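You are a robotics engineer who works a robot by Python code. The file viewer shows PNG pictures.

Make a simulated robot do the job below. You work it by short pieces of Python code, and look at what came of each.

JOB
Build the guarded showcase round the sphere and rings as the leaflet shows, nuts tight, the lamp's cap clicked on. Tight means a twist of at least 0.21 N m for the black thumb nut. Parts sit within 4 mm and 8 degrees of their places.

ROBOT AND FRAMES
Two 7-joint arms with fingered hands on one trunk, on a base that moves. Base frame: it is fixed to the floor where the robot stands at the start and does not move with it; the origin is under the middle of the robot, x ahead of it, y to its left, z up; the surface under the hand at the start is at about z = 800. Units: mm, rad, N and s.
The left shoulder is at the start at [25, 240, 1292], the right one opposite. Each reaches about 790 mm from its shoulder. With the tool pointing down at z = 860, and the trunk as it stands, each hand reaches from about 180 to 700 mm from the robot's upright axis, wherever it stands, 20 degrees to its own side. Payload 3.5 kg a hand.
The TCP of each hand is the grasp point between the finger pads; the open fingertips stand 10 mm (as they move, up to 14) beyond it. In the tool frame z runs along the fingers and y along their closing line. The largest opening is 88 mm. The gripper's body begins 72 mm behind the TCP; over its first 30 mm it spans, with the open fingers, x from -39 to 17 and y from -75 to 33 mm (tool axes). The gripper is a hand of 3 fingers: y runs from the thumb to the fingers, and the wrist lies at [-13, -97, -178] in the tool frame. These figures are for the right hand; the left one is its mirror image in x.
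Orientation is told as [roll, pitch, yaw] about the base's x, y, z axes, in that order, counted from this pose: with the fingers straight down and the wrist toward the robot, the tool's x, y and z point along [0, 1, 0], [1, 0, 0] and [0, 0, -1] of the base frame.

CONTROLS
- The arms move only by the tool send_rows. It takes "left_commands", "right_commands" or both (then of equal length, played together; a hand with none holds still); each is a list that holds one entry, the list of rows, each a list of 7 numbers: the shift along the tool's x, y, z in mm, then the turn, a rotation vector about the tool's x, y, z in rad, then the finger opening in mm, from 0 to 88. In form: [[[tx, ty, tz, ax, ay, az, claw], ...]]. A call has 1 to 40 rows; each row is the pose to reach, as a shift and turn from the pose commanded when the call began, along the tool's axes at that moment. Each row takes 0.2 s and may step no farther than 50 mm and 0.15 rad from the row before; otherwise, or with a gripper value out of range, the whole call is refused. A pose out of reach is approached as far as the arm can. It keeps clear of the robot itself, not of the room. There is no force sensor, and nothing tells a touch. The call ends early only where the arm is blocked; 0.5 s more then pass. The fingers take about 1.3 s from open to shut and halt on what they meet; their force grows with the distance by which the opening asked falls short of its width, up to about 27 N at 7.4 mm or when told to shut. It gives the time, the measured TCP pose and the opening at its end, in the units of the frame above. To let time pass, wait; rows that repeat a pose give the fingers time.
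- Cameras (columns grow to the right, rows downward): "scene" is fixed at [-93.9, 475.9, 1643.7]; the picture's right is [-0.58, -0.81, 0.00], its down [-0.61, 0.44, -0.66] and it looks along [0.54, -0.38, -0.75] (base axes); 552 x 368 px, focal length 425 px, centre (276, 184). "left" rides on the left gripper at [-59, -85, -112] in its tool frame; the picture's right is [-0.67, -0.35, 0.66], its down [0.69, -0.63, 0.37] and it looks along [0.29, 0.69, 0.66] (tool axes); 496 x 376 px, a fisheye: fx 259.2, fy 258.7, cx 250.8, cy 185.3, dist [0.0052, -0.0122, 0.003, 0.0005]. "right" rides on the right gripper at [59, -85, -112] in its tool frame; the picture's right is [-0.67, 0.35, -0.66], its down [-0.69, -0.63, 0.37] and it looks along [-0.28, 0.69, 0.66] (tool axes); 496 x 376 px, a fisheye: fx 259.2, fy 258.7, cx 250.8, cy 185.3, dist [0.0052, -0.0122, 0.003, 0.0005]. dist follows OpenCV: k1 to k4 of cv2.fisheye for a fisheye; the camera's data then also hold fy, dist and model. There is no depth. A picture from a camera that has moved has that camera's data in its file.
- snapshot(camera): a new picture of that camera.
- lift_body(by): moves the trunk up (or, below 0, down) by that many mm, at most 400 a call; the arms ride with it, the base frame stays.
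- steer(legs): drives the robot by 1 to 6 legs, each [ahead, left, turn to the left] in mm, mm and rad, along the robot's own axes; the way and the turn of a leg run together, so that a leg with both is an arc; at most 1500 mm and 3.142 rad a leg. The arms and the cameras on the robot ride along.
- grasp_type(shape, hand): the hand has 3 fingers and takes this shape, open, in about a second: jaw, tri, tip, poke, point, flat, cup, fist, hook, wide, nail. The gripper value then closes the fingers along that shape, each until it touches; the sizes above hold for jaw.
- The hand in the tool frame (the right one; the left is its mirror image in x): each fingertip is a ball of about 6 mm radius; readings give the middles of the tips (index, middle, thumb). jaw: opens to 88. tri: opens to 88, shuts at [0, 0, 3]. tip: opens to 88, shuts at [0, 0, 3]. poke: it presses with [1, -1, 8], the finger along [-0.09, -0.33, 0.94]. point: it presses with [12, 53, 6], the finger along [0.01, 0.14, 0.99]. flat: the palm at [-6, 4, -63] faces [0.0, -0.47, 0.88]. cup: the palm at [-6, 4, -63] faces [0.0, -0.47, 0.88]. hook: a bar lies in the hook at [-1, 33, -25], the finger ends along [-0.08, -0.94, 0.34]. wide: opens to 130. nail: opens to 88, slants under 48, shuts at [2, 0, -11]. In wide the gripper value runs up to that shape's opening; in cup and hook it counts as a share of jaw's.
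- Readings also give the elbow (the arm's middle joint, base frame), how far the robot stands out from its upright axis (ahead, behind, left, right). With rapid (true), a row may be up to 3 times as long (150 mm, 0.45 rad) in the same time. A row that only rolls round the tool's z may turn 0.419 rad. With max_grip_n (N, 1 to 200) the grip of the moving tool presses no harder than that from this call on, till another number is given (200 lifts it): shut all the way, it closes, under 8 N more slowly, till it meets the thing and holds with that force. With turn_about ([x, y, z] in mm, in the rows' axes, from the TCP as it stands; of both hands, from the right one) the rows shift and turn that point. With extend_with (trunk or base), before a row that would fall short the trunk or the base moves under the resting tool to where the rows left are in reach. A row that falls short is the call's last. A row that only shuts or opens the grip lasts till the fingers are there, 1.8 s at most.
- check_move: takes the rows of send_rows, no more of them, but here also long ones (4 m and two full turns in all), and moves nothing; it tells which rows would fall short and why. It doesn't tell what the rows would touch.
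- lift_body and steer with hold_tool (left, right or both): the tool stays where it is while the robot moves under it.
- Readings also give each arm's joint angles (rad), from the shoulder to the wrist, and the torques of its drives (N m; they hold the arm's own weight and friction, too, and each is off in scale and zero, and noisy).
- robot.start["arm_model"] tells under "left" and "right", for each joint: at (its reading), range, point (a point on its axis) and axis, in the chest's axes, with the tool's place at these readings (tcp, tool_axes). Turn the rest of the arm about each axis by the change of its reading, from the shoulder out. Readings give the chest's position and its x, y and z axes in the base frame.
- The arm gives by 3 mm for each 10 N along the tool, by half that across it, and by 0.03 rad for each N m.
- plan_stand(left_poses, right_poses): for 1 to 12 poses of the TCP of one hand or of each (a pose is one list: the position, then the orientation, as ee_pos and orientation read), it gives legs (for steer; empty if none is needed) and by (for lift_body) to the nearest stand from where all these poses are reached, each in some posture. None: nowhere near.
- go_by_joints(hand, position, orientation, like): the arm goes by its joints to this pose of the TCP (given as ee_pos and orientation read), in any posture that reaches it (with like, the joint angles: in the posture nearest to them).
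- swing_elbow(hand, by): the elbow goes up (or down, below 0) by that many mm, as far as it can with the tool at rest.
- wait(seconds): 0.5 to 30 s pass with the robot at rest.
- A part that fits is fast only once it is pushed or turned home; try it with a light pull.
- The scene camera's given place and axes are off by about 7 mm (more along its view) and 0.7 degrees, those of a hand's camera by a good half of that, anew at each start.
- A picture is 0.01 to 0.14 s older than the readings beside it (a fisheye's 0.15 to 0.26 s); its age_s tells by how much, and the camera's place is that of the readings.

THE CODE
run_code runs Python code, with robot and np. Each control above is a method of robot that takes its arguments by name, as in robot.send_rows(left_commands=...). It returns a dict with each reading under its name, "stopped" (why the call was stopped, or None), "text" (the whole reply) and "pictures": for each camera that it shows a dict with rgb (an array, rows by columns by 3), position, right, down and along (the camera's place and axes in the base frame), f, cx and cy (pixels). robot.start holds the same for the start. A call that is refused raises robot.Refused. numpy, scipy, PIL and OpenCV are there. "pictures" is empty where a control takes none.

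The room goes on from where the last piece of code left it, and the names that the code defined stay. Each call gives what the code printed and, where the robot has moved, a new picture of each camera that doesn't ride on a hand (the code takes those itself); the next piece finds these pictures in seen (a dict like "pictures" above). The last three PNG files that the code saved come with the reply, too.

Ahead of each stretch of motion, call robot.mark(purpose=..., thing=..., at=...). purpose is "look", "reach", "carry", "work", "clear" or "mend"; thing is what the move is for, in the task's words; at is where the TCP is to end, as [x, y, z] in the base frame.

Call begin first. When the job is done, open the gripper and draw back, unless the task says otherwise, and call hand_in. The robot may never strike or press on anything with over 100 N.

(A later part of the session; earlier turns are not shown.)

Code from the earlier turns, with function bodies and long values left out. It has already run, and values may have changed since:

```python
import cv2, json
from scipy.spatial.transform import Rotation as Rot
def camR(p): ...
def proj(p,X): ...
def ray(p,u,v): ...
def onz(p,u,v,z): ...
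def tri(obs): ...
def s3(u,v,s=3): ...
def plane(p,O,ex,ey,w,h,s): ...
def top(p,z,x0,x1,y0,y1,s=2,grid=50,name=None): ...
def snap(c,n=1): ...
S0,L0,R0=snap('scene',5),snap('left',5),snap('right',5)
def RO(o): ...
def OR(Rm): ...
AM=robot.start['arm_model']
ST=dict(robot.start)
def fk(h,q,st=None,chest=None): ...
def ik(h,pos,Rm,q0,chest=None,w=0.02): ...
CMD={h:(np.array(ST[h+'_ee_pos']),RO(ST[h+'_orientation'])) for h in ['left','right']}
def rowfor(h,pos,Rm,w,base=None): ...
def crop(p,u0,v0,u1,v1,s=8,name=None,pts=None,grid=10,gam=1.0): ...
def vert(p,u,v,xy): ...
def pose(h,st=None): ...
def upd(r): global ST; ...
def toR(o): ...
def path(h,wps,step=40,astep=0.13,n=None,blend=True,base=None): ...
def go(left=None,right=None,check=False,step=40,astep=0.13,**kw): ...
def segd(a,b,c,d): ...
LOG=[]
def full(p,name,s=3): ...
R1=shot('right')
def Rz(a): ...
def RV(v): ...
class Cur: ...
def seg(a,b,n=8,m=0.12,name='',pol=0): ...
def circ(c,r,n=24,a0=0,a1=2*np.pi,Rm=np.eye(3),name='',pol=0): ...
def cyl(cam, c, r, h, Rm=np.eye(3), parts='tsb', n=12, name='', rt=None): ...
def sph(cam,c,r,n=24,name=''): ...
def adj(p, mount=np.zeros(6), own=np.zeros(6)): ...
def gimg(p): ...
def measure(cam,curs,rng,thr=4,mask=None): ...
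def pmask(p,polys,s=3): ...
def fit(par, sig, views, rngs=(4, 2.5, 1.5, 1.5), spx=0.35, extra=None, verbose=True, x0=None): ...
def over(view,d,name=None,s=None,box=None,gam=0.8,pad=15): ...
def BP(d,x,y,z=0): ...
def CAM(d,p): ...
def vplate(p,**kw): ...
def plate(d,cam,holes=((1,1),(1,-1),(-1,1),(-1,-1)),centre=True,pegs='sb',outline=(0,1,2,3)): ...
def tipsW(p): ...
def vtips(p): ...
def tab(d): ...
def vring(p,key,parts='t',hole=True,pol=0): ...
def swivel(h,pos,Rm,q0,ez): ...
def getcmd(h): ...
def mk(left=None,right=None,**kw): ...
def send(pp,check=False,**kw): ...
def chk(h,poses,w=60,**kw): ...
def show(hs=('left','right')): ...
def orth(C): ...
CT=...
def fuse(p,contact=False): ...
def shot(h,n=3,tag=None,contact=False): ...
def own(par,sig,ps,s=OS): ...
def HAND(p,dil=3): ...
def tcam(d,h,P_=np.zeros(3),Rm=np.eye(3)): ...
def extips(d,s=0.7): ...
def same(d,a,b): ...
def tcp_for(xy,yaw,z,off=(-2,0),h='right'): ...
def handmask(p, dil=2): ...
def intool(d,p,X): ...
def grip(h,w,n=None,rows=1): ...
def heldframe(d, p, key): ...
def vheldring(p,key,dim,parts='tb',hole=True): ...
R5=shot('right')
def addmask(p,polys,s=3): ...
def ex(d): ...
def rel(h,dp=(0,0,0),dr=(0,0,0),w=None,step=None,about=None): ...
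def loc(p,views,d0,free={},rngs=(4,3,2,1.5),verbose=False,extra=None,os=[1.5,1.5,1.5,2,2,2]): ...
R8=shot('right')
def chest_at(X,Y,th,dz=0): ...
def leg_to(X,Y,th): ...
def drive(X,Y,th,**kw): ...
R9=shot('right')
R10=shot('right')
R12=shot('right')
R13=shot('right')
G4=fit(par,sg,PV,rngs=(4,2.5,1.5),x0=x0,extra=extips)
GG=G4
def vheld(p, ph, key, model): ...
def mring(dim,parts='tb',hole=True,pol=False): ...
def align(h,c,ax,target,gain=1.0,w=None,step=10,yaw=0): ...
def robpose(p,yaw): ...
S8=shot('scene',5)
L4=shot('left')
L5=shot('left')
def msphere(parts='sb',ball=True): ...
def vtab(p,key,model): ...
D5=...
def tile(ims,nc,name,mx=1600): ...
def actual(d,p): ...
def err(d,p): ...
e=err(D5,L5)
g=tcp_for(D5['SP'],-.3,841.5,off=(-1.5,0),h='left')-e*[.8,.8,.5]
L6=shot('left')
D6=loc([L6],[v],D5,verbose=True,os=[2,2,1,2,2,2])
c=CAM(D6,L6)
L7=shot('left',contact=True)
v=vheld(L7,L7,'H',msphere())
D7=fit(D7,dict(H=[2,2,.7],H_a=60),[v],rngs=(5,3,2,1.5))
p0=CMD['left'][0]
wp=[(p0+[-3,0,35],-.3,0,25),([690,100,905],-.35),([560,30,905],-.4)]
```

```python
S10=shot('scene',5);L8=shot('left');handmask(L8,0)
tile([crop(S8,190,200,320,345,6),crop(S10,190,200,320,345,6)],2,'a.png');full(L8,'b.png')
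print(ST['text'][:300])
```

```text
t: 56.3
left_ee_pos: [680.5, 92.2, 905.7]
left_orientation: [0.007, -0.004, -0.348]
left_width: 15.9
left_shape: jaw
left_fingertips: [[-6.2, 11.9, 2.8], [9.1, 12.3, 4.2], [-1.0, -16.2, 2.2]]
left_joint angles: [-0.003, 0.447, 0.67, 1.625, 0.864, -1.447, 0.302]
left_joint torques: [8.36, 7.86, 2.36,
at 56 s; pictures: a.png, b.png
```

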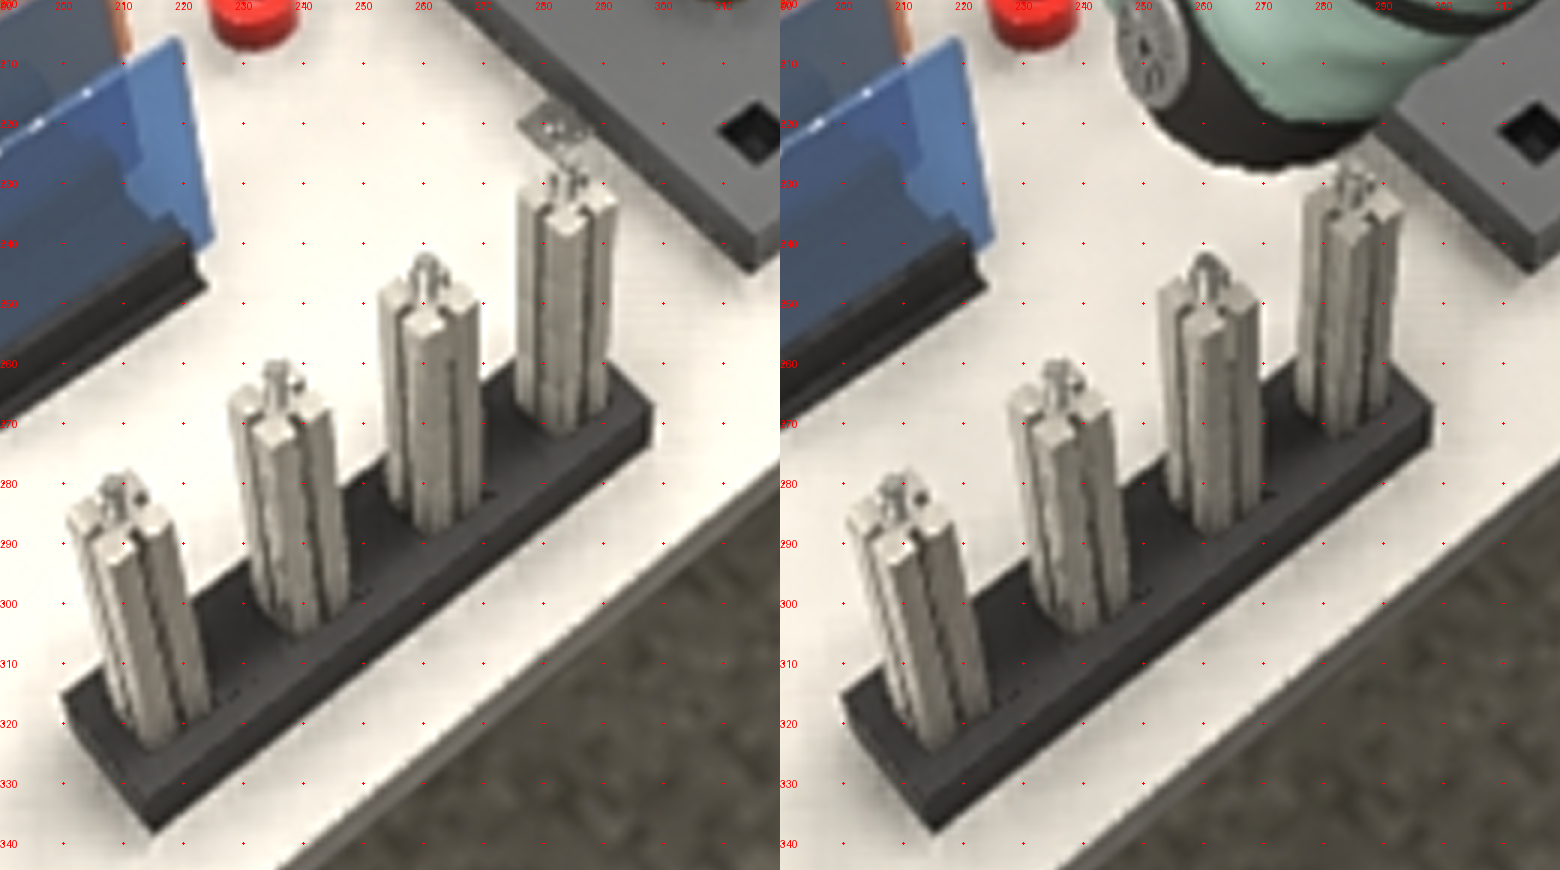

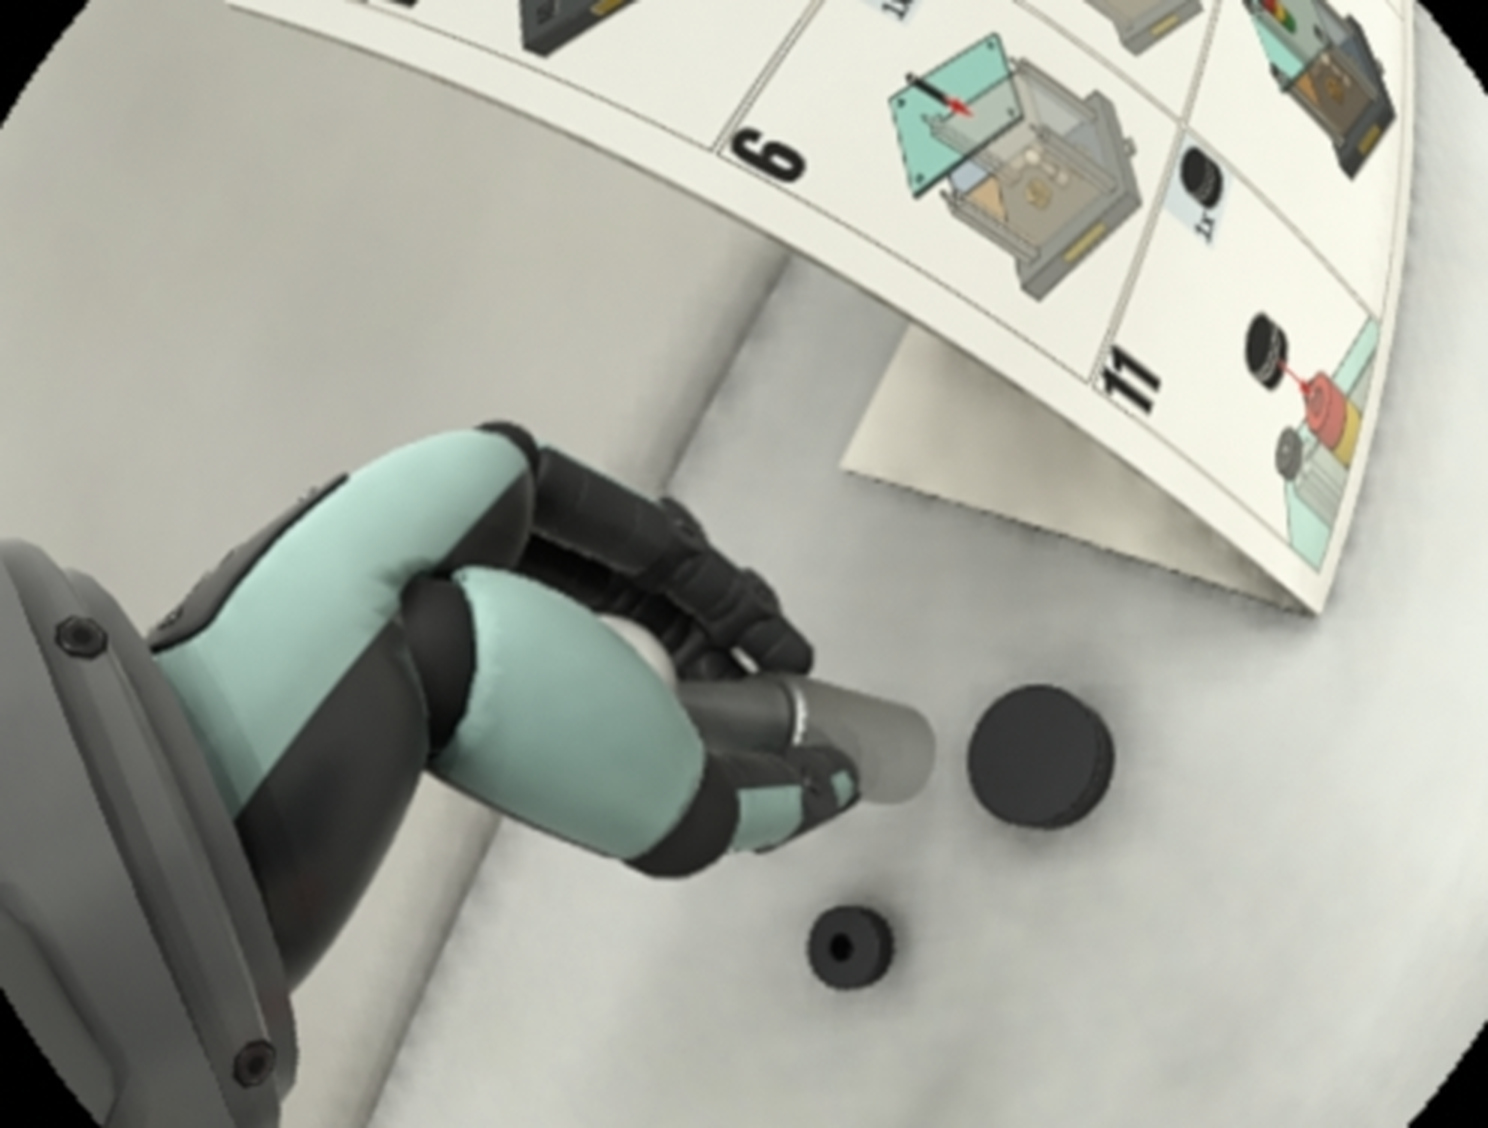

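```python
robot.mark(purpose='mend',thing='left elbow away from the posts',at=CMD['left'][0].tolist())
r=upd(robot.swing_elbow(hand='left',by=160));print(r['stopped'],r['text'].split('t:')[0]);getcmd('left');show(['left'])
def jac(h,q,st):
    p,Rm,pts=fk(h,q,st);J=np.zeros((6,7))
    for i in range(7):
        dq=np.zeros(7);dq[i]=1e-4;p2,R2_,_=fk(h,q+dq,st);J[:3,i]=(p2-p)/1e-4;J[3:,i]=Rot.from_matrix(R2_@Rm.T).as_rotvec()/1e-4
    return p,Rm,pts,J
def sim(h,pp,q=None,st=None,sub=2):
    st=st or ST;q=np.array(st[h+'_joint angles'] if q is None else q,float);lo,hi=np.array(AM[h]['range']).T;out=[]
    for pos,Rt,_ in pp:
        for it in range(6):
            p,Rm,pts,J=jac(h,q,st);e=np.r_[pos-p,Rot.from_matrix(Rt@Rm.T).as_rotvec()*300];J[3:]*=300
            if np.linalg.norm(e)<.5:break
            e*=min(1,25/np.linalg.norm(e))
            dq=J.T@np.linalg.solve(J@J.T+25*np.eye(6),e);sat=((q+dq<lo)|(q+dq>hi))
            if sat.any():J[:,sat]=0;dq=J.T@np.linalg.solve(J@J.T+25*np.eye(6),e)
            q=np.clip(q+dq,lo,hi)
        out.append((q.copy(),fk(h,q,st)[2]))
    return out
for a,b,wps in[(L4,L5,[([570,-20,1030],-.6),([680,98,965],-.4),([762,107,920],-.3)]),(L6,L8,[([770,103,877],-.3),([690,100,905],-.35),([680,93,904],-.35)]),(R9,R10,[([460,-150,925],0.9),([580,-330,900],0.5),([660,-475,895],0.28),([825,-482,862],0.25)]),(R12,R13,[([660,-470,900],.55),([580,-330,895],.7),([480,-130,885],1.0),([411,3,864],1.2)])]:
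    h=a['h'];o=sim(h,path(h,wps,base=a['cmd']),st=a['st']);print(o[-1][0],o[-1][1][3],'| real',b['st'][h+'_joint angles'],b['st'][h+'_elbow'])
```

```text
None 
left cmd [679.99  92.89 904.26] [   4.2   -7.1 -348.8] mrad; minus reading [-0.81  0.59 -1.14 -2.05 -0.46 -1.84] rms 0.25
t 57.8
left cmd [679.99  92.89 904.26] [ 0.   -0.01 -0.35] read-cmd [ 0.81 -0.59  1.14] [2. 0. 2.] fk-cmd [0.01 0.16 2.8 ] w 15.9 
   elb [390.4, 315.5, 1183.2] q [-0.253, 1.218, -0.066, 1.609, 0.981, -0.826, 0.944] tau [6.21, 9.96, 6.54, 1.35, 0.06, 0.4, -0.27]
[ 0.24  0.61  0.72  1.21  0.82 -1.35  0.16] [ 388.26  165.8  1065.58] | real [0.202, 0.642, 0.674, 1.218, 0.864, -1.346, 0.199] [387.3, 179.8, 1067.4]
[-0.    0.47  0.66  1.6   0.88 -1.44  0.31] [ 317.21  196.   1027.38] | real [-0.003, 0.447, 0.67, 1.625, 0.864, -1.447, 0.302] [315.8, 192.7, 1022.4]
[-0.17  1.58 -0.97  1.16  0.28 -0.14  2.26] [ 567.76 -570.3  1268.18] | real [-0.154, 1.593, -1.009, 1.18, 0.188, -0.143, 2.368] [568.0, -565.0, 1274.5]
[ 0.56  0.7  -0.8   1.48  0.68 -1.19  1.29] [ 478.41 -358.52 1098.5 ] | real [0.525, 0.67, -0.723, 1.499, 0.67, -1.223, 1.25] [471.3, -362.0, 1088.6]
at 58 s; pictures: scene
```

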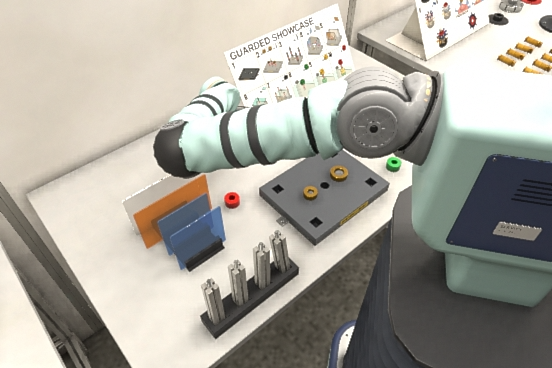

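```python
S11=shot('scene',5)
tile([crop(S8,240,210,320,300,9),crop(S11,240,210,320,300,9)],2,'a.png')
```

```text
at 58 s; pictures: a.png
```

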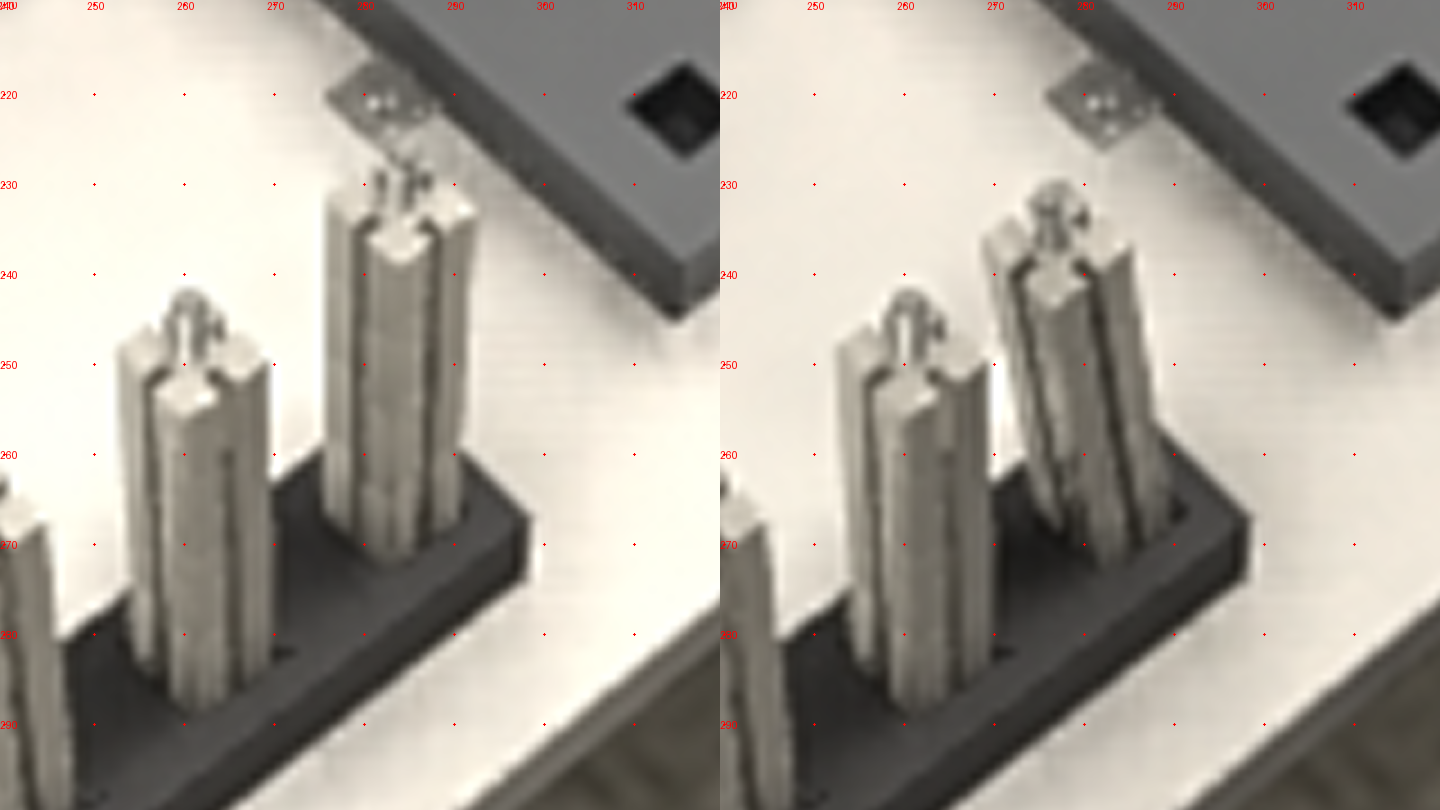

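```python
PSI=G4['psi'];RT=Rz(PSI)
def U(p): return RT.T@np.array(p,float)
def XY(u,v,z=0): return RT@np.array([u,v,z],float)
def box(c,hs,Rm=RT): return (np.array(c,float),np.array(hs,float),Rm)
def bdist(b,X):
    q=np.abs((X-b[0])@b[2])-b[1];return np.linalg.norm(np.maximum(q,0),axis=-1)+np.minimum(q.max(-1),0)
lt=tri([(CAM(G4,S0),*s3(672,157)),(CAM(G4,L0),*s3(783,7)),(CAM(G4,R5),*s3(1380,228))])
rt=tri([(CAM(G4,S0),*s3(1017,10)),(CAM(G4,R1),*s3(1131,173)),(CAM(G4,R8),*s3(1311,446))])
lb=tri([(CAM(G4,L0),*s3(1163,354)),(CAM(G4,R0),*s3(314,362)),(CAM(G4,R8),*s3(479,291)),(CAM(G4,L8),*s3(1320,612))])
print('leaflet TL',U(lt[0]),lt[1],'TR',U(rt[0]),rt[1],'BL',U(lb[0]),lb[1])
OB={}
_a=np.arctan2(U(lt[0])[0]-U(lb[0])[0],lt[0][2]-lb[0][2]);print(_a)
OB['leaflet']=box((lb[0]+rt[0])/2+RT@[2,0,0],[4,211,150],RT@RV([0,_a,0]))
OB['table']=box(XY(580,-70,780),[340,610,20]);OB['wall']=box(XY(970,0,1000),[50,2000,1000])
OB['plate']=box(G4['B']-[0,0,15],[105,135,15])
for i in range(4):OB['rp%d'%(4-i)]=box([286-5.7*i,188+60*i+(7 if i==0 else 0),880],[13,20 if i==0 else 13,82])
for n,x,hw in(('pb1',430,62),('pb2',481,62),('po',532,92),('pg',583,92)):OB[n]=box([x,305+(x-430)*.095,866],[4,hw,66])
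OB['stem']=box([445,-525,845],[8,8,45])
def body(h,q,st=None,w=50):
    p,Rm,pts=fk(h,q,st);sx=1 if h=='right' else -1;o=[]
    for a in(.5,.75):o.append(('upper',pts[1]+a*(pts[3]-pts[1]),56))
    o.append(('elbow',pts[3],68))
    for a in np.linspace(.2,.9,6):o.append(('fore',pts[3]+a*(pts[5]-pts[3]),52-10*a))
    o.append(('wrist',pts[5],50))
    for n,t,r in(('flange',[-13,-68,-132],38),('flange',[-13,-55,-112],33),('cam',[59,-90,-118],24),('brkt',[30,-85,-125],14),('palm',[-5,-30,-92],24),('palm',[-3,0,-74],20),('knuckle',[-2,22,-58],16),('thumbroot',[0,-42,-55],19)):
        o.append((n,p+Rm@(np.array(t)*[sx,1,1]),r))
    return o
def clear(h,pp,q=None,st=None,skip=(),lim=40):
    o=sim(h,pp,q,st);best={}
    for k,(qq,pts) in enumerate(o):
        for n,c,r in body(h,qq,st):
            for on,b in OB.items():
                if on in skip:continue
                d=float(bdist(b,c))-r
                if d<best.get(on,(lim,))[0]:best[on]=(d,n,k)
    print(' ',h,'elbow z min',round(min(p[3][2] for _,p in o)),'end',o[-1][1][3],'q',o[-1][0],'| clear',{k:(round(v[0]),v[1],v[2]) for k,v in best.items()})
    return min([v[0] for v in best.values()]+[lim]),o[-1][0]
def plan(left=None,right=None,skip=(),**kw):
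    pp=mk(left,right,**{k:v for k,v in kw.items() if k in('step','astep')});t=''
    n=len(list(pp.values())[0])
    t=send({h:v[:40] for h,v in pp.items()},True).split('\n')[0];print(n,'rows:',t)
    m=min(clear(h,v,skip=skip)[0] for h,v in pp.items())
    return ('every row' in t),m
def safe(left=None,right=None,skip=(),mc=8,**kw):
    ok,m=plan(left,right,skip,**kw)
    assert ok and m>=mc,'not clear'
    return go(left,right,**kw)
g=tcp_for(G4['B'][:2],-.35,886,off=(-2,-2),h='left')
wp=[([560,30,905],-.4),(g+[10,5,8],-.35),(g,-.35,0,20)]
robot.mark(purpose='carry',thing='sphere',at=[418,-48,851])
safe(left=wp,mc=20)
L9=shot('left');handmask(L9,0);S12=shot('scene',5);full(L9,'a.png')
```

```text
leaflet TL [ 768.88  -51.79 1064.94] [array([0.3, 0.5]), array([-1.1, -1. ]), array([-0.7,  0.2])] TR [ 764.23 -469.2  1067.48] [array([-0.9,  0.4]), array([ 0.4, -0.1]), array([0.6, 0.9])] BL [617.62 -51.92 805.58] [array([-0.2, -0. ]), array([-0.2,  0.3]), array([-0.1, -0.2]), array([-0. , -0.8])]
0.5279797052531682
9 rows: every row is in reach
  left elbow z min 1052 end [ 281.37  276.55 1052.2 ] q [-0.3   0.67 -0.37  2.31  0.41 -1.67  1.61] | clear {'rp3': (23, 'elbow', 8), 'rp2': (24, 'elbow', 8)}
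t 60.5
left cmd [419.38 -51.07 886.  ] [ 0.    0.   -0.35] read-cmd [-1.48  1.17  0.3 ] [-3.  2.  1.] fk-cmd [-1.59  1.52  2.21] w 16.5 
   elb [279.1, 279.5, 1053.2] q [-0.309, 0.668, -0.363, 2.314, 0.403, -1.656, 1.599] tau [2.57, 3.8, 2.86, 5.74, -0.19, 0.12, -0.23]
at 61 s; pictures: scene, a.png
```

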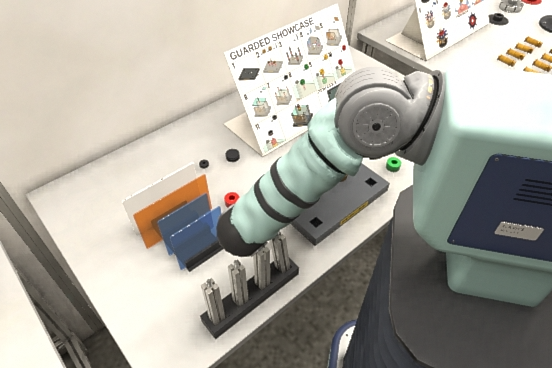

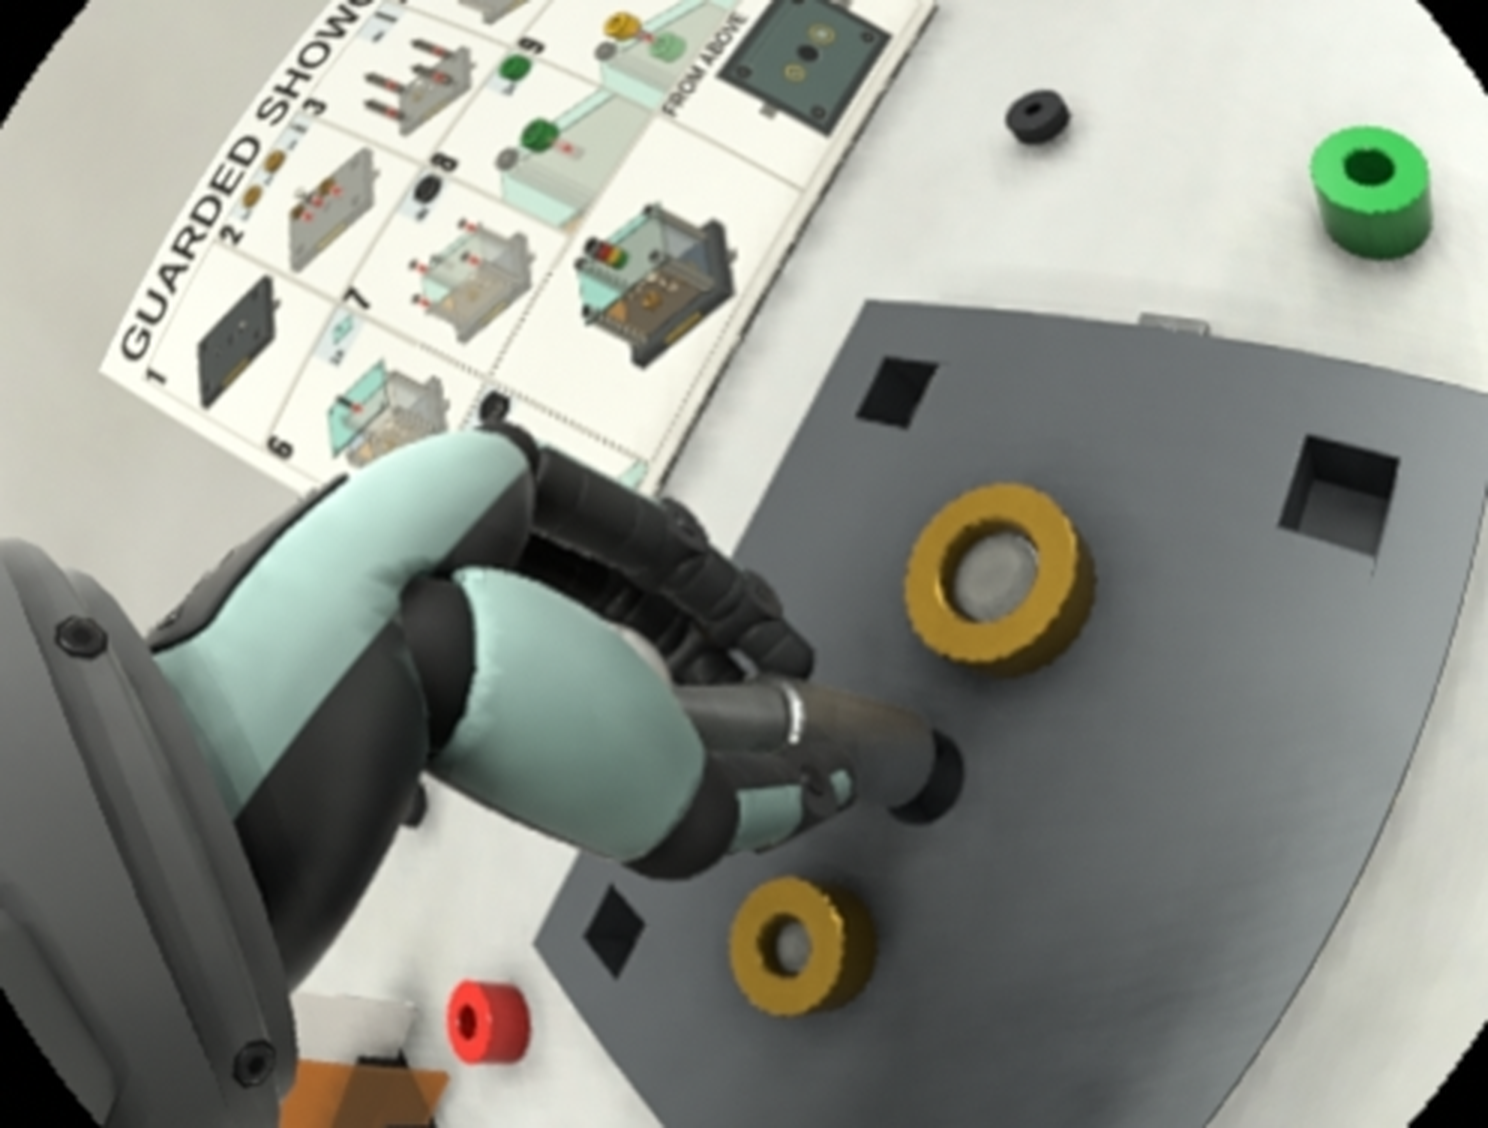

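```python
def cone(cam,c,Rm,h0,r0,h1,r1,n=6):
    o=[];ax=Rm[:,2];d=Rm.T@(cam['position']-c);az=np.arctan2(d[1],d[0]);k=(r0-r1)/(h1-h0)
    al=np.arccos(np.clip((r0-k*(d[2]-h0))/np.hypot(d[0],d[1]),-1,1))
    for sg in(-1,1):
        e=Rm@np.array([np.cos(az+sg*al),np.sin(az+sg*al),0]);o.append(seg(c+ax*h0+e*r0,c+ax*h1+e*r1,n,.08))
    return o
def msph2(d,cam,c,Rm):
    o=cyl(cam,c,d['SP_r'],d['SP_h'],Rm,parts='sb',n=14);ax=Rm[:,2];dd=Rm.T@(cam['position']-c);az=np.arctan2(dd[1],dd[0])
    o.append(sph(cam,c+ax*d['SP_z'],d['SP_b'],48))
    o+=cone(cam,c,Rm,50,d['SP_c0'],68,d['SP_c1'])
    o.append(circ(c+ax*d['SP_h'],d['SP_rim'],10,az-.7,az+.7,Rm,pol=-1))
    return o
def vis_ball(p,polys):
    # mask by hand: only the listed occluders
    pmask(p,polys,s=1)
pmask(L6,[[(150,190),(188,200),(205,215),(222,235),(238,262),(250,266),(275,267),(296,277),(296,330),(150,330)]],s=1)
D6.update(SP_h=44.,SP_c0=8.3,SP_c1=4.5,SP_rim=10.5)
v6=vtab(L6,'SP',msph2);v5=vtab(L5,'SP',msph2);pmask(L5,[[(260,266),(298,268),(298,300),(260,300)]],s=1)
D6=loc([L6],[v6],D6,dict(SP_c0=1.5,SP_c1=1.5,SP_rim=1,SP_b=.1,SP_z=.3),verbose=True,os=[2,2,.5,1,1,1]);print(intool(D6,L6,np.r_[D6['SP'],tab(D6)]))
tile([over(v6,D6,box=(180,180,330,290),s=7),crop(L9,180,180,330,290,7,gam=.8),crop(L8,180,180,330,290,7,gam=.8)],2,'a.png')
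```

```text
n/med px [(63, 0.15)]
  SP_c0 8.45 ± 0.16
  SP_c1 3.69 ± 0.17
  SP_rim 9.03 ± 0.15
  SP_b 12.21 ± 0.06
  SP_z 81.19 ± 0.21
  o33 [ 0.18  0.81 -0.05 -0.44  0.03  0.02] ± [0.29 0.17 0.35 0.87 0.98 1.  ]
[ 2.6  -0.2  42.07]
at 61 s; pictures: a.png
```

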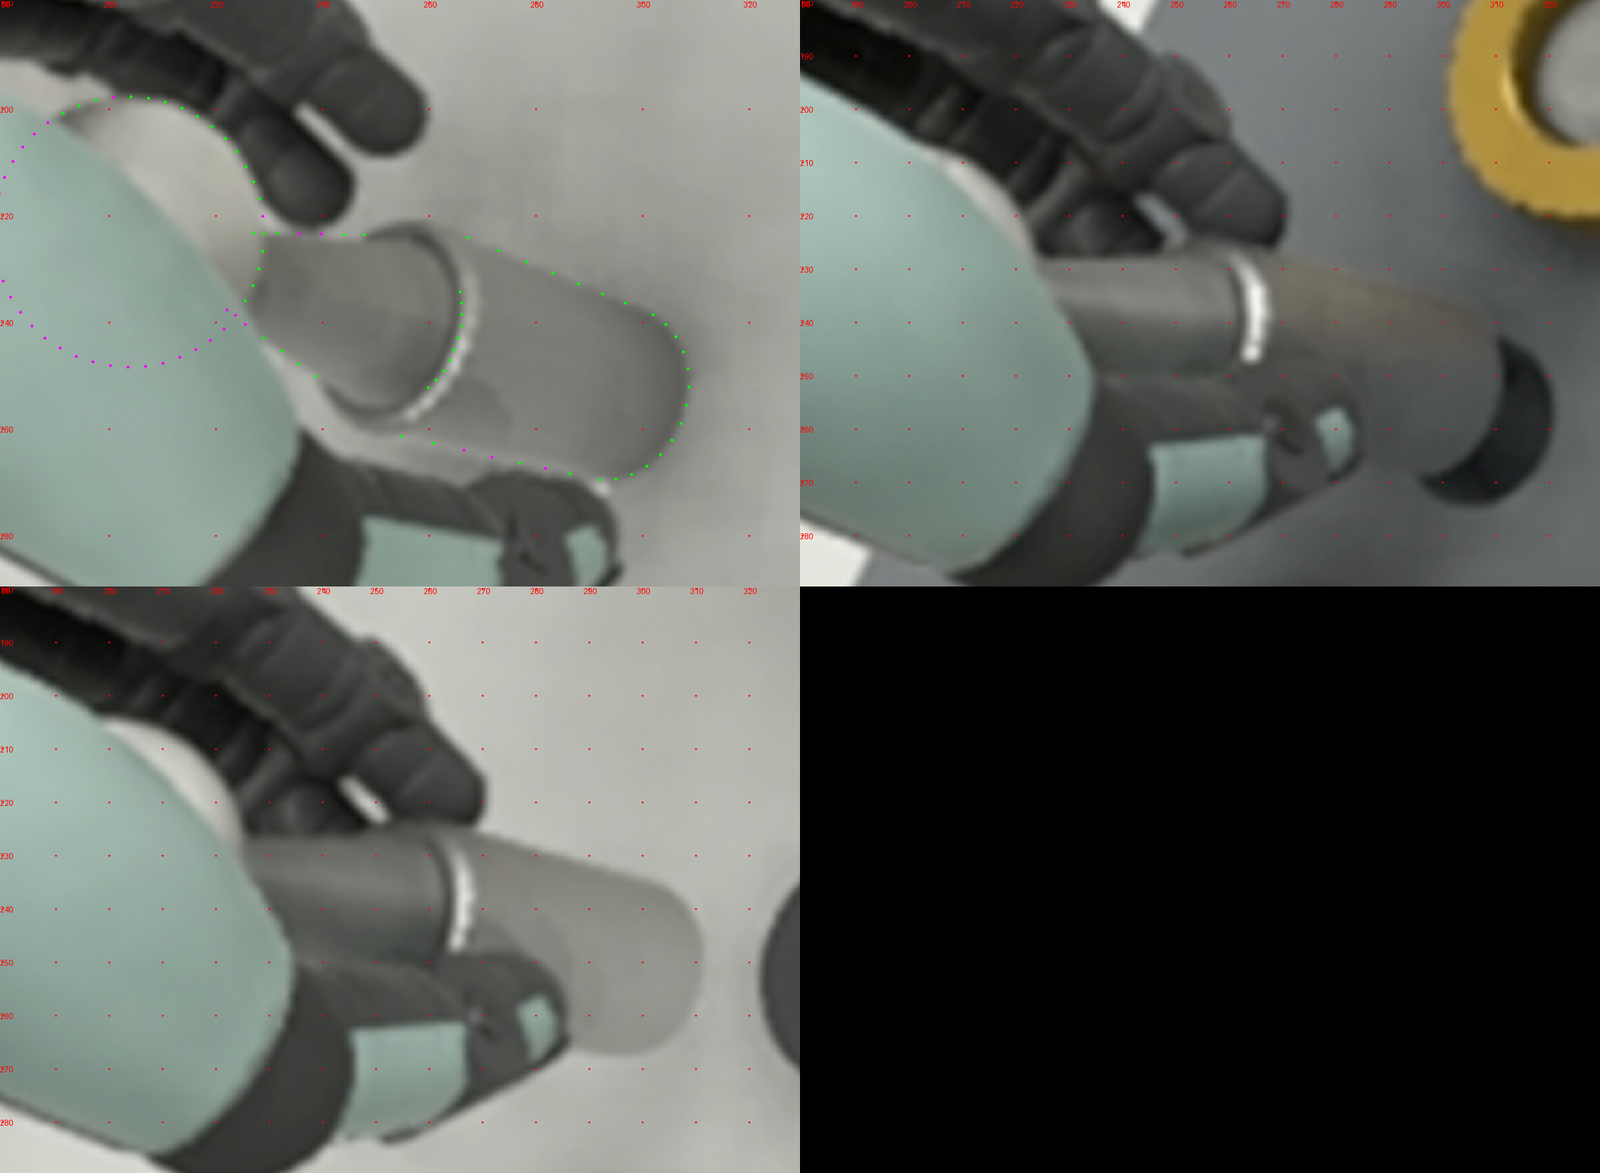

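```python
pmask(L8,[[(150,190),(198,203),(212,215),(226,231),(236,249),(262,249),(272,247),(284,252),(287,265),(287,330),(150,330)]],s=1)
handmask(L9,0);L9['mask'][200:290,190:330]=False;addmask(L9,[[(150,190),(203,206),(212,215),(226,231),(236,249),(262,249),(272,247),(284,252),(287,265),(287,300),(150,300)]],s=1)
def gripprior(d,key,c,s,z=3):
    a=np.zeros(3);aa=np.array(d[key+'_a']);a[:len(aa)]=aa;ax=RV(a/1000)[:,2];p=d[key]+ax*(z-d[key][2])/ax[2];return (p[:2]-c)/s
Dk=dict(D6);Dk.update(H=np.array([2,1.5,42.]),H_a=np.array([-90,0.]))
v8=vheld(L8,L8,'H',msph2)
D8=fit(Dk,dict(H=[3,3,1],H_a=80),[v8],rngs=(5,3,2,1.5),extra=lambda d:gripprior(d,'H',[2.3,-2.3],1.5));print(gripprior(D8,'H',[0,0],1))
v9=vheld(L9,L9,'H',msph2);vp9=vplate(L9,pegs='',centre=False)
Dk.update(H=D8['H'],H_a=D8['H_a']+[-25,0])
D9=loc(L9,[v9,vp9],Dk,dict(H=[1,1,.7],H_a=50),verbose=True,extra=lambda d:gripprior(d,'H',[2.3,-2.3],1.5),os=[2,2,2,3,3,3]);print(gripprior(D9,'H',[0,0],1))
c,Rm=heldframe(D9,L9,'H');print('stem',c,np.round(Rm[:,2]*1000),'hole',D9['B'])
tile([over(v8,D8,box=(180,180,330,290),s=7),over(v9,D9,box=(180,180,330,290),s=7)],2,'a.png');over(vp9,D9,'b.png')
```

```text
n/med px [(47, 0.12)]
  H [-0.4  -0.61 41.93] ± [0.19 0.28 0.64]
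  H_a [-13.01 -82.76] ± [5.66 3.78]
[ 2.82 -1.12]
n/med px [(31, 0.17), (88, 0.13)]
  H [ 0.34 -0.83 42.07] ± [0.22 0.26 0.57]
  H_a [-11.5  -90.37] ± [5.54 4.08]
  o38 [ 0.53 -2.29  2.15  1.91 -2.37  3.34] ± [0.29 0.37 0.29 1.22 1.59 0.99]
[ 3.88 -1.28]
stem [418.3  -51.11 846.23] [ 19.  91. 996.] hole [418.18 -48.51 829.52]
at 61 s; pictures: a.png, b.png
```

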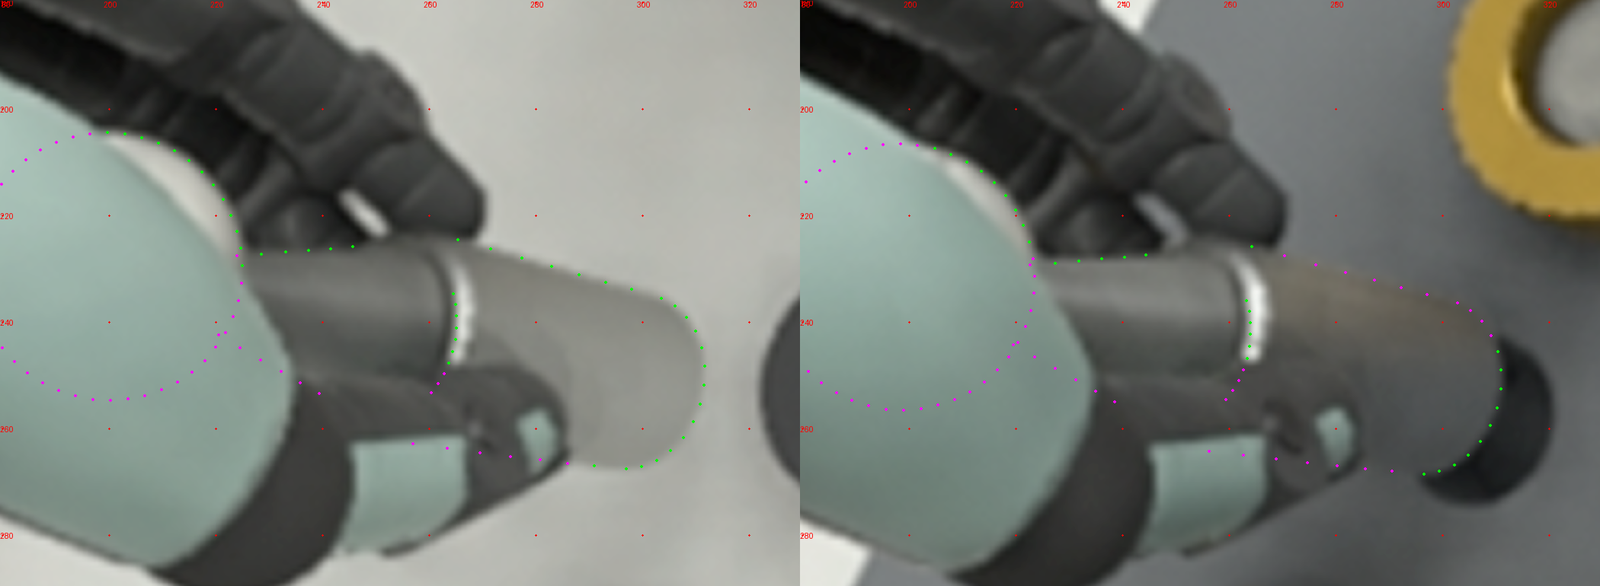

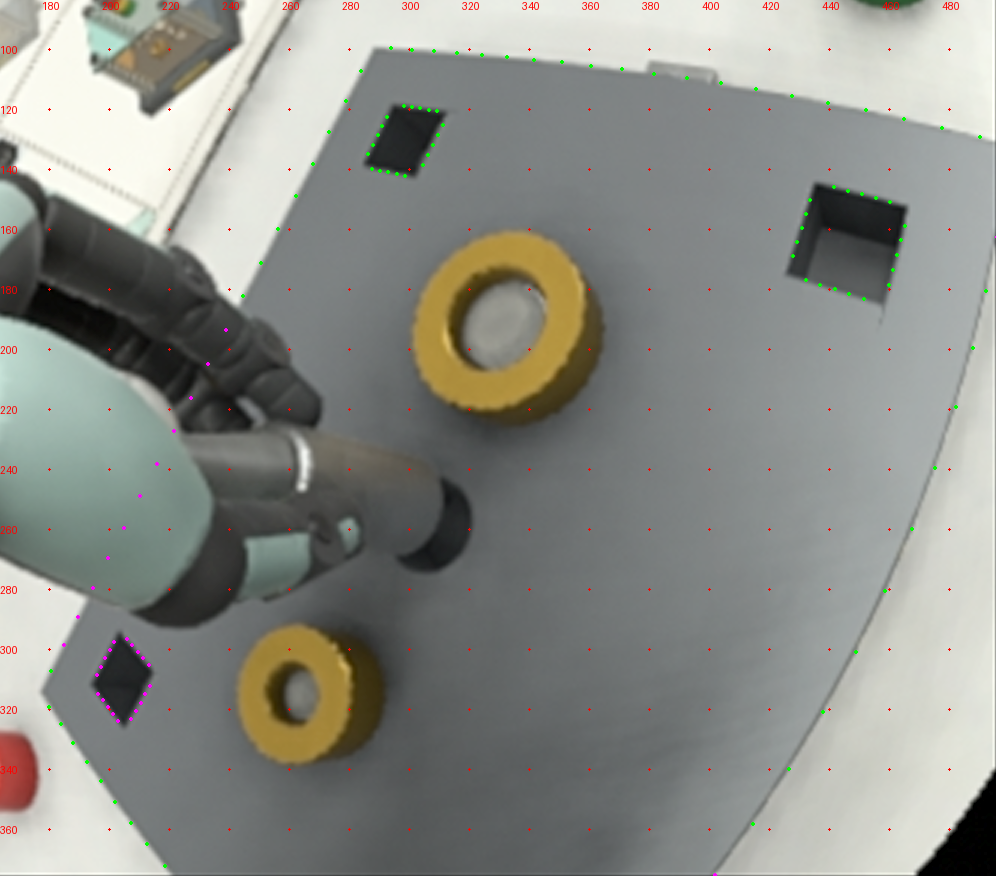

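```python
def handmask(p,dil=1):
    poly=np.array([(962,410),(1000,380),(1100,395),(1200,445),(1350,560),(1488,465),(1488,1128),(1210,1128),(1205,960),(1070,750),(885,865),(810,890),(745,830),(745,785),(778,742),(800,680),(850,605),(960,535)],float)/3
    L_=p['h']=='left';mir=lambda a:np.c_[2*250.8-a[:,0]-3.5,a[:,1]+9] if L_ else a
    m=np.zeros(p['rgb'].shape[:2],np.uint8);cv2.fillPoly(m,[np.round(mir(poly)).astype(np.int32)],1)
    cam=tcam(GG,p['h']);roots=mir(np.array([[325,148],[325,175],[268,268.]]))
    for t,r0,rr,rad in zip(p['tips'],roots,(15,11,22),(5.7,5.7,6.3)):
        uv=proj(cam,t);r1=259*rad/np.linalg.norm(t-cam['position'])
        for a in np.linspace(0,1,14):
            c=uv+(r0-uv)*a;cv2.circle(m,(int(round(c[0])),int(round(c[1]))),int(round(r1+(rr-r1)*a**.6)),1,-1)
    if dil:m=cv2.dilate(m,np.ones((2*dil+1,2*dil+1),np.uint8))
    LOG[p['id']]['mask']=m>0
def swing(h,by):
    r=upd(robot.swing_elbow(hand=h,by=by));print('swing',r['stopped'],r['text'].split('t:')[0],ST[h+'_elbow'],ST[h+'_joint angles'])
swing('left',100)
safe(left=[align('left',c,Rm[:,2],[D9['B'][0],D9['B'][1],833.5],step=8)],skip=('plate',),mc=25)
def stemfit(D0):
    p=shot('left');handmask(p,0);p['mask'][200:290,190:330]=False;addmask(p,[[(150,190),(203,206),(212,215),(226,231),(236,249),(262,249),(272,247),(284,252),(287,265),(287,300),(150,300)]],s=1)
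    v=vheld(p,p,'H',msph2);vp=vplate(p,pegs='',centre=False)
    d=loc(p,[v,vp],D0,dict(H=[.7,.7,.3],H_a=30),verbose=True,os=[2,2,2,3,3,3])
    c,Rm=heldframe(d,p,'H');print('stem',c,np.round(Rm[:,2]*1000),'hole',d['B'])
    over(lambda d:(v(d)[0],v(d)[1]+[circ(d['B'],d['rc'],30)]),d,'a.png',box=(180,180,340,300),s=7)
    return p,d,c,Rm
L10,D10,c,Rm=stemfit(D9)
```

```text
swing None  [424.7, 253.6, 1157.6] [0.141, 1.18, -0.974, 2.34, 0.543, -1.7, 2.286]
3 rows: every row is in reach
  left elbow z min 1135 end [ 420.87  236.03 1135.04] q [ 0.18  1.09 -0.99  2.28  0.61 -1.82  2.26] | clear {}
t 62.9
left cmd [418.49 -52.09 873.12] [ 0.09  0.01 -0.35] read-cmd [1.41 0.39 0.78] [0. 2. 4.] fk-cmd [-0.99  1.66  1.78] w 17.2 
   elb [420.3, 238.7, 1133.0] q [0.166, 1.096, -0.986, 2.285, 0.607, -1.831, 2.264] tau [7.63, 5.22, 3.98, 4.32, -0.18, -0.34, -0.23]
n/med px [(32, 0.24), (99, 0.17)]
  H [ 0.46 -0.99 42.18] ± [0.13 0.19 0.29]
  H_a [ -4.96 -93.7 ] ± [4.39 2.74]
  o40 [-1.15 -1.23  0.61  1.72 -3.9   4.67] ± [0.25 0.29 0.27 0.97 1.48 0.9 ]
stem [418.13 -47.25 832.76] [   5.   -3. 1000.] hole [418.18 -48.51 829.52]
at 63 s; pictures: scene, a.png
```

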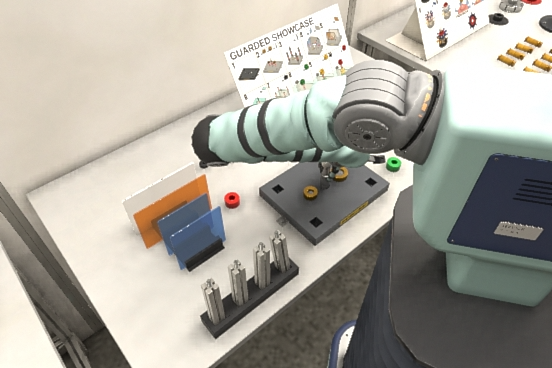

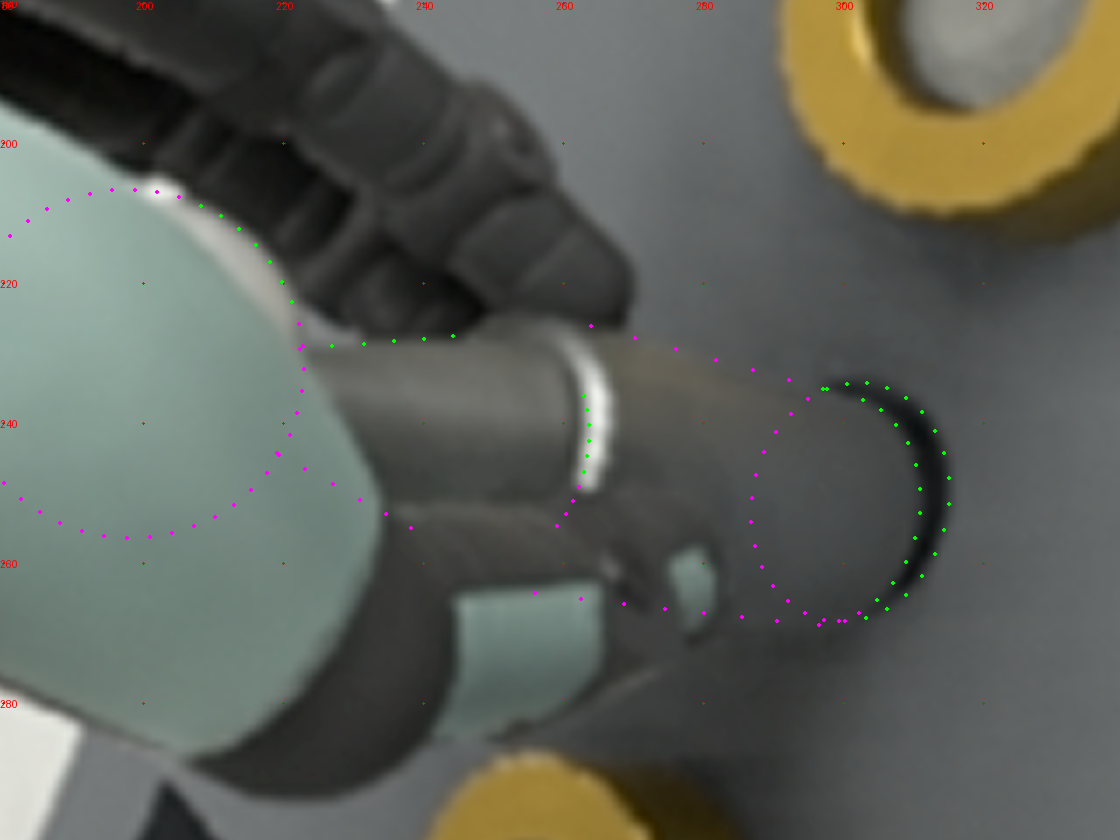

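```python
S13=shot('scene',6)
vsx=vheld(S13,L10,'H',lambda d,cam,c,Rm:cyl(cam,c,d['SP_r'],d['SP_h'],Rm,parts='sb',n=14)+[sph(cam,c+Rm[:,2]*d['SP_z'],d['SP_b'],24),circ(d['B'],d['rc'],20)])
over(vsx,D10,'a.png',s=16,gam=.6)
print('hole depth',[vert(CAM(G4,R1),*uv,BP(G4,-70+12.2,-100+12.2)[:2]) for uv in[(49.9,134.3)]],[vert(CAM(D9,L9),*uv,BP(G4,-70+12.2,-100-12.2)[:2]) for uv in[(436.8,159.3)]])
```

```text
hole depth [array([ 369.43, -141.81,  806.85])] [array([ 371.79, -165.34,  806.53])]
at 63 s; pictures: a.png
```

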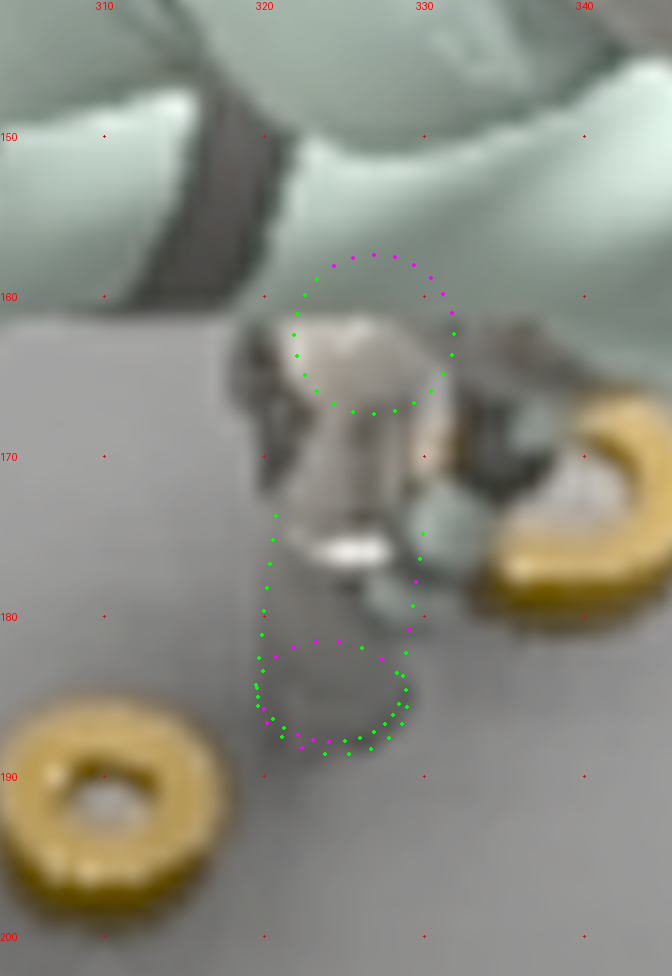

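```python
a=rel('left',(0,-1.2,-1.5),(.008,-.01,0),step=3,about=c)
go(left=[a,(a[0]+[0,0,-11],a[1],0,5)])
L11,D11,c,Rm=stemfit(D10)
```

```text
t 64.0
left cmd [418.09 -53.61 860.58] [ 0.1   0.01 -0.35] read-cmd [ 1.01 -2.79  6.12] [-3. -1.  0.] fk-cmd [-0.53 -2.4   6.72] w 18.1 
   elb [419.7, 234.3, 1126.6] q [0.171, 1.068, -0.995, 2.255, 0.588, -1.831, 2.253] tau [-1.56, 5.24, -1.21, 0.31, 1.42, 0.28, -0.46]
n/med px [(21, 0.36), (103, 0.12)]
  H [ 2.85 -1.37 42.06] ± [0.15 0.21 0.29]
  H_a [ 14.3  -89.62] ± [5.77 3.57]
  o42 [-0.6  -1.91  3.41  2.23 -2.1   6.44] ± [0.21 0.26 0.24 0.89 1.34 0.85]
stem [418.6  -48.64 827.36] [  13.  -19. 1000.] hole [418.18 -48.51 829.52]
at 64 s; pictures: scene, a.png
```

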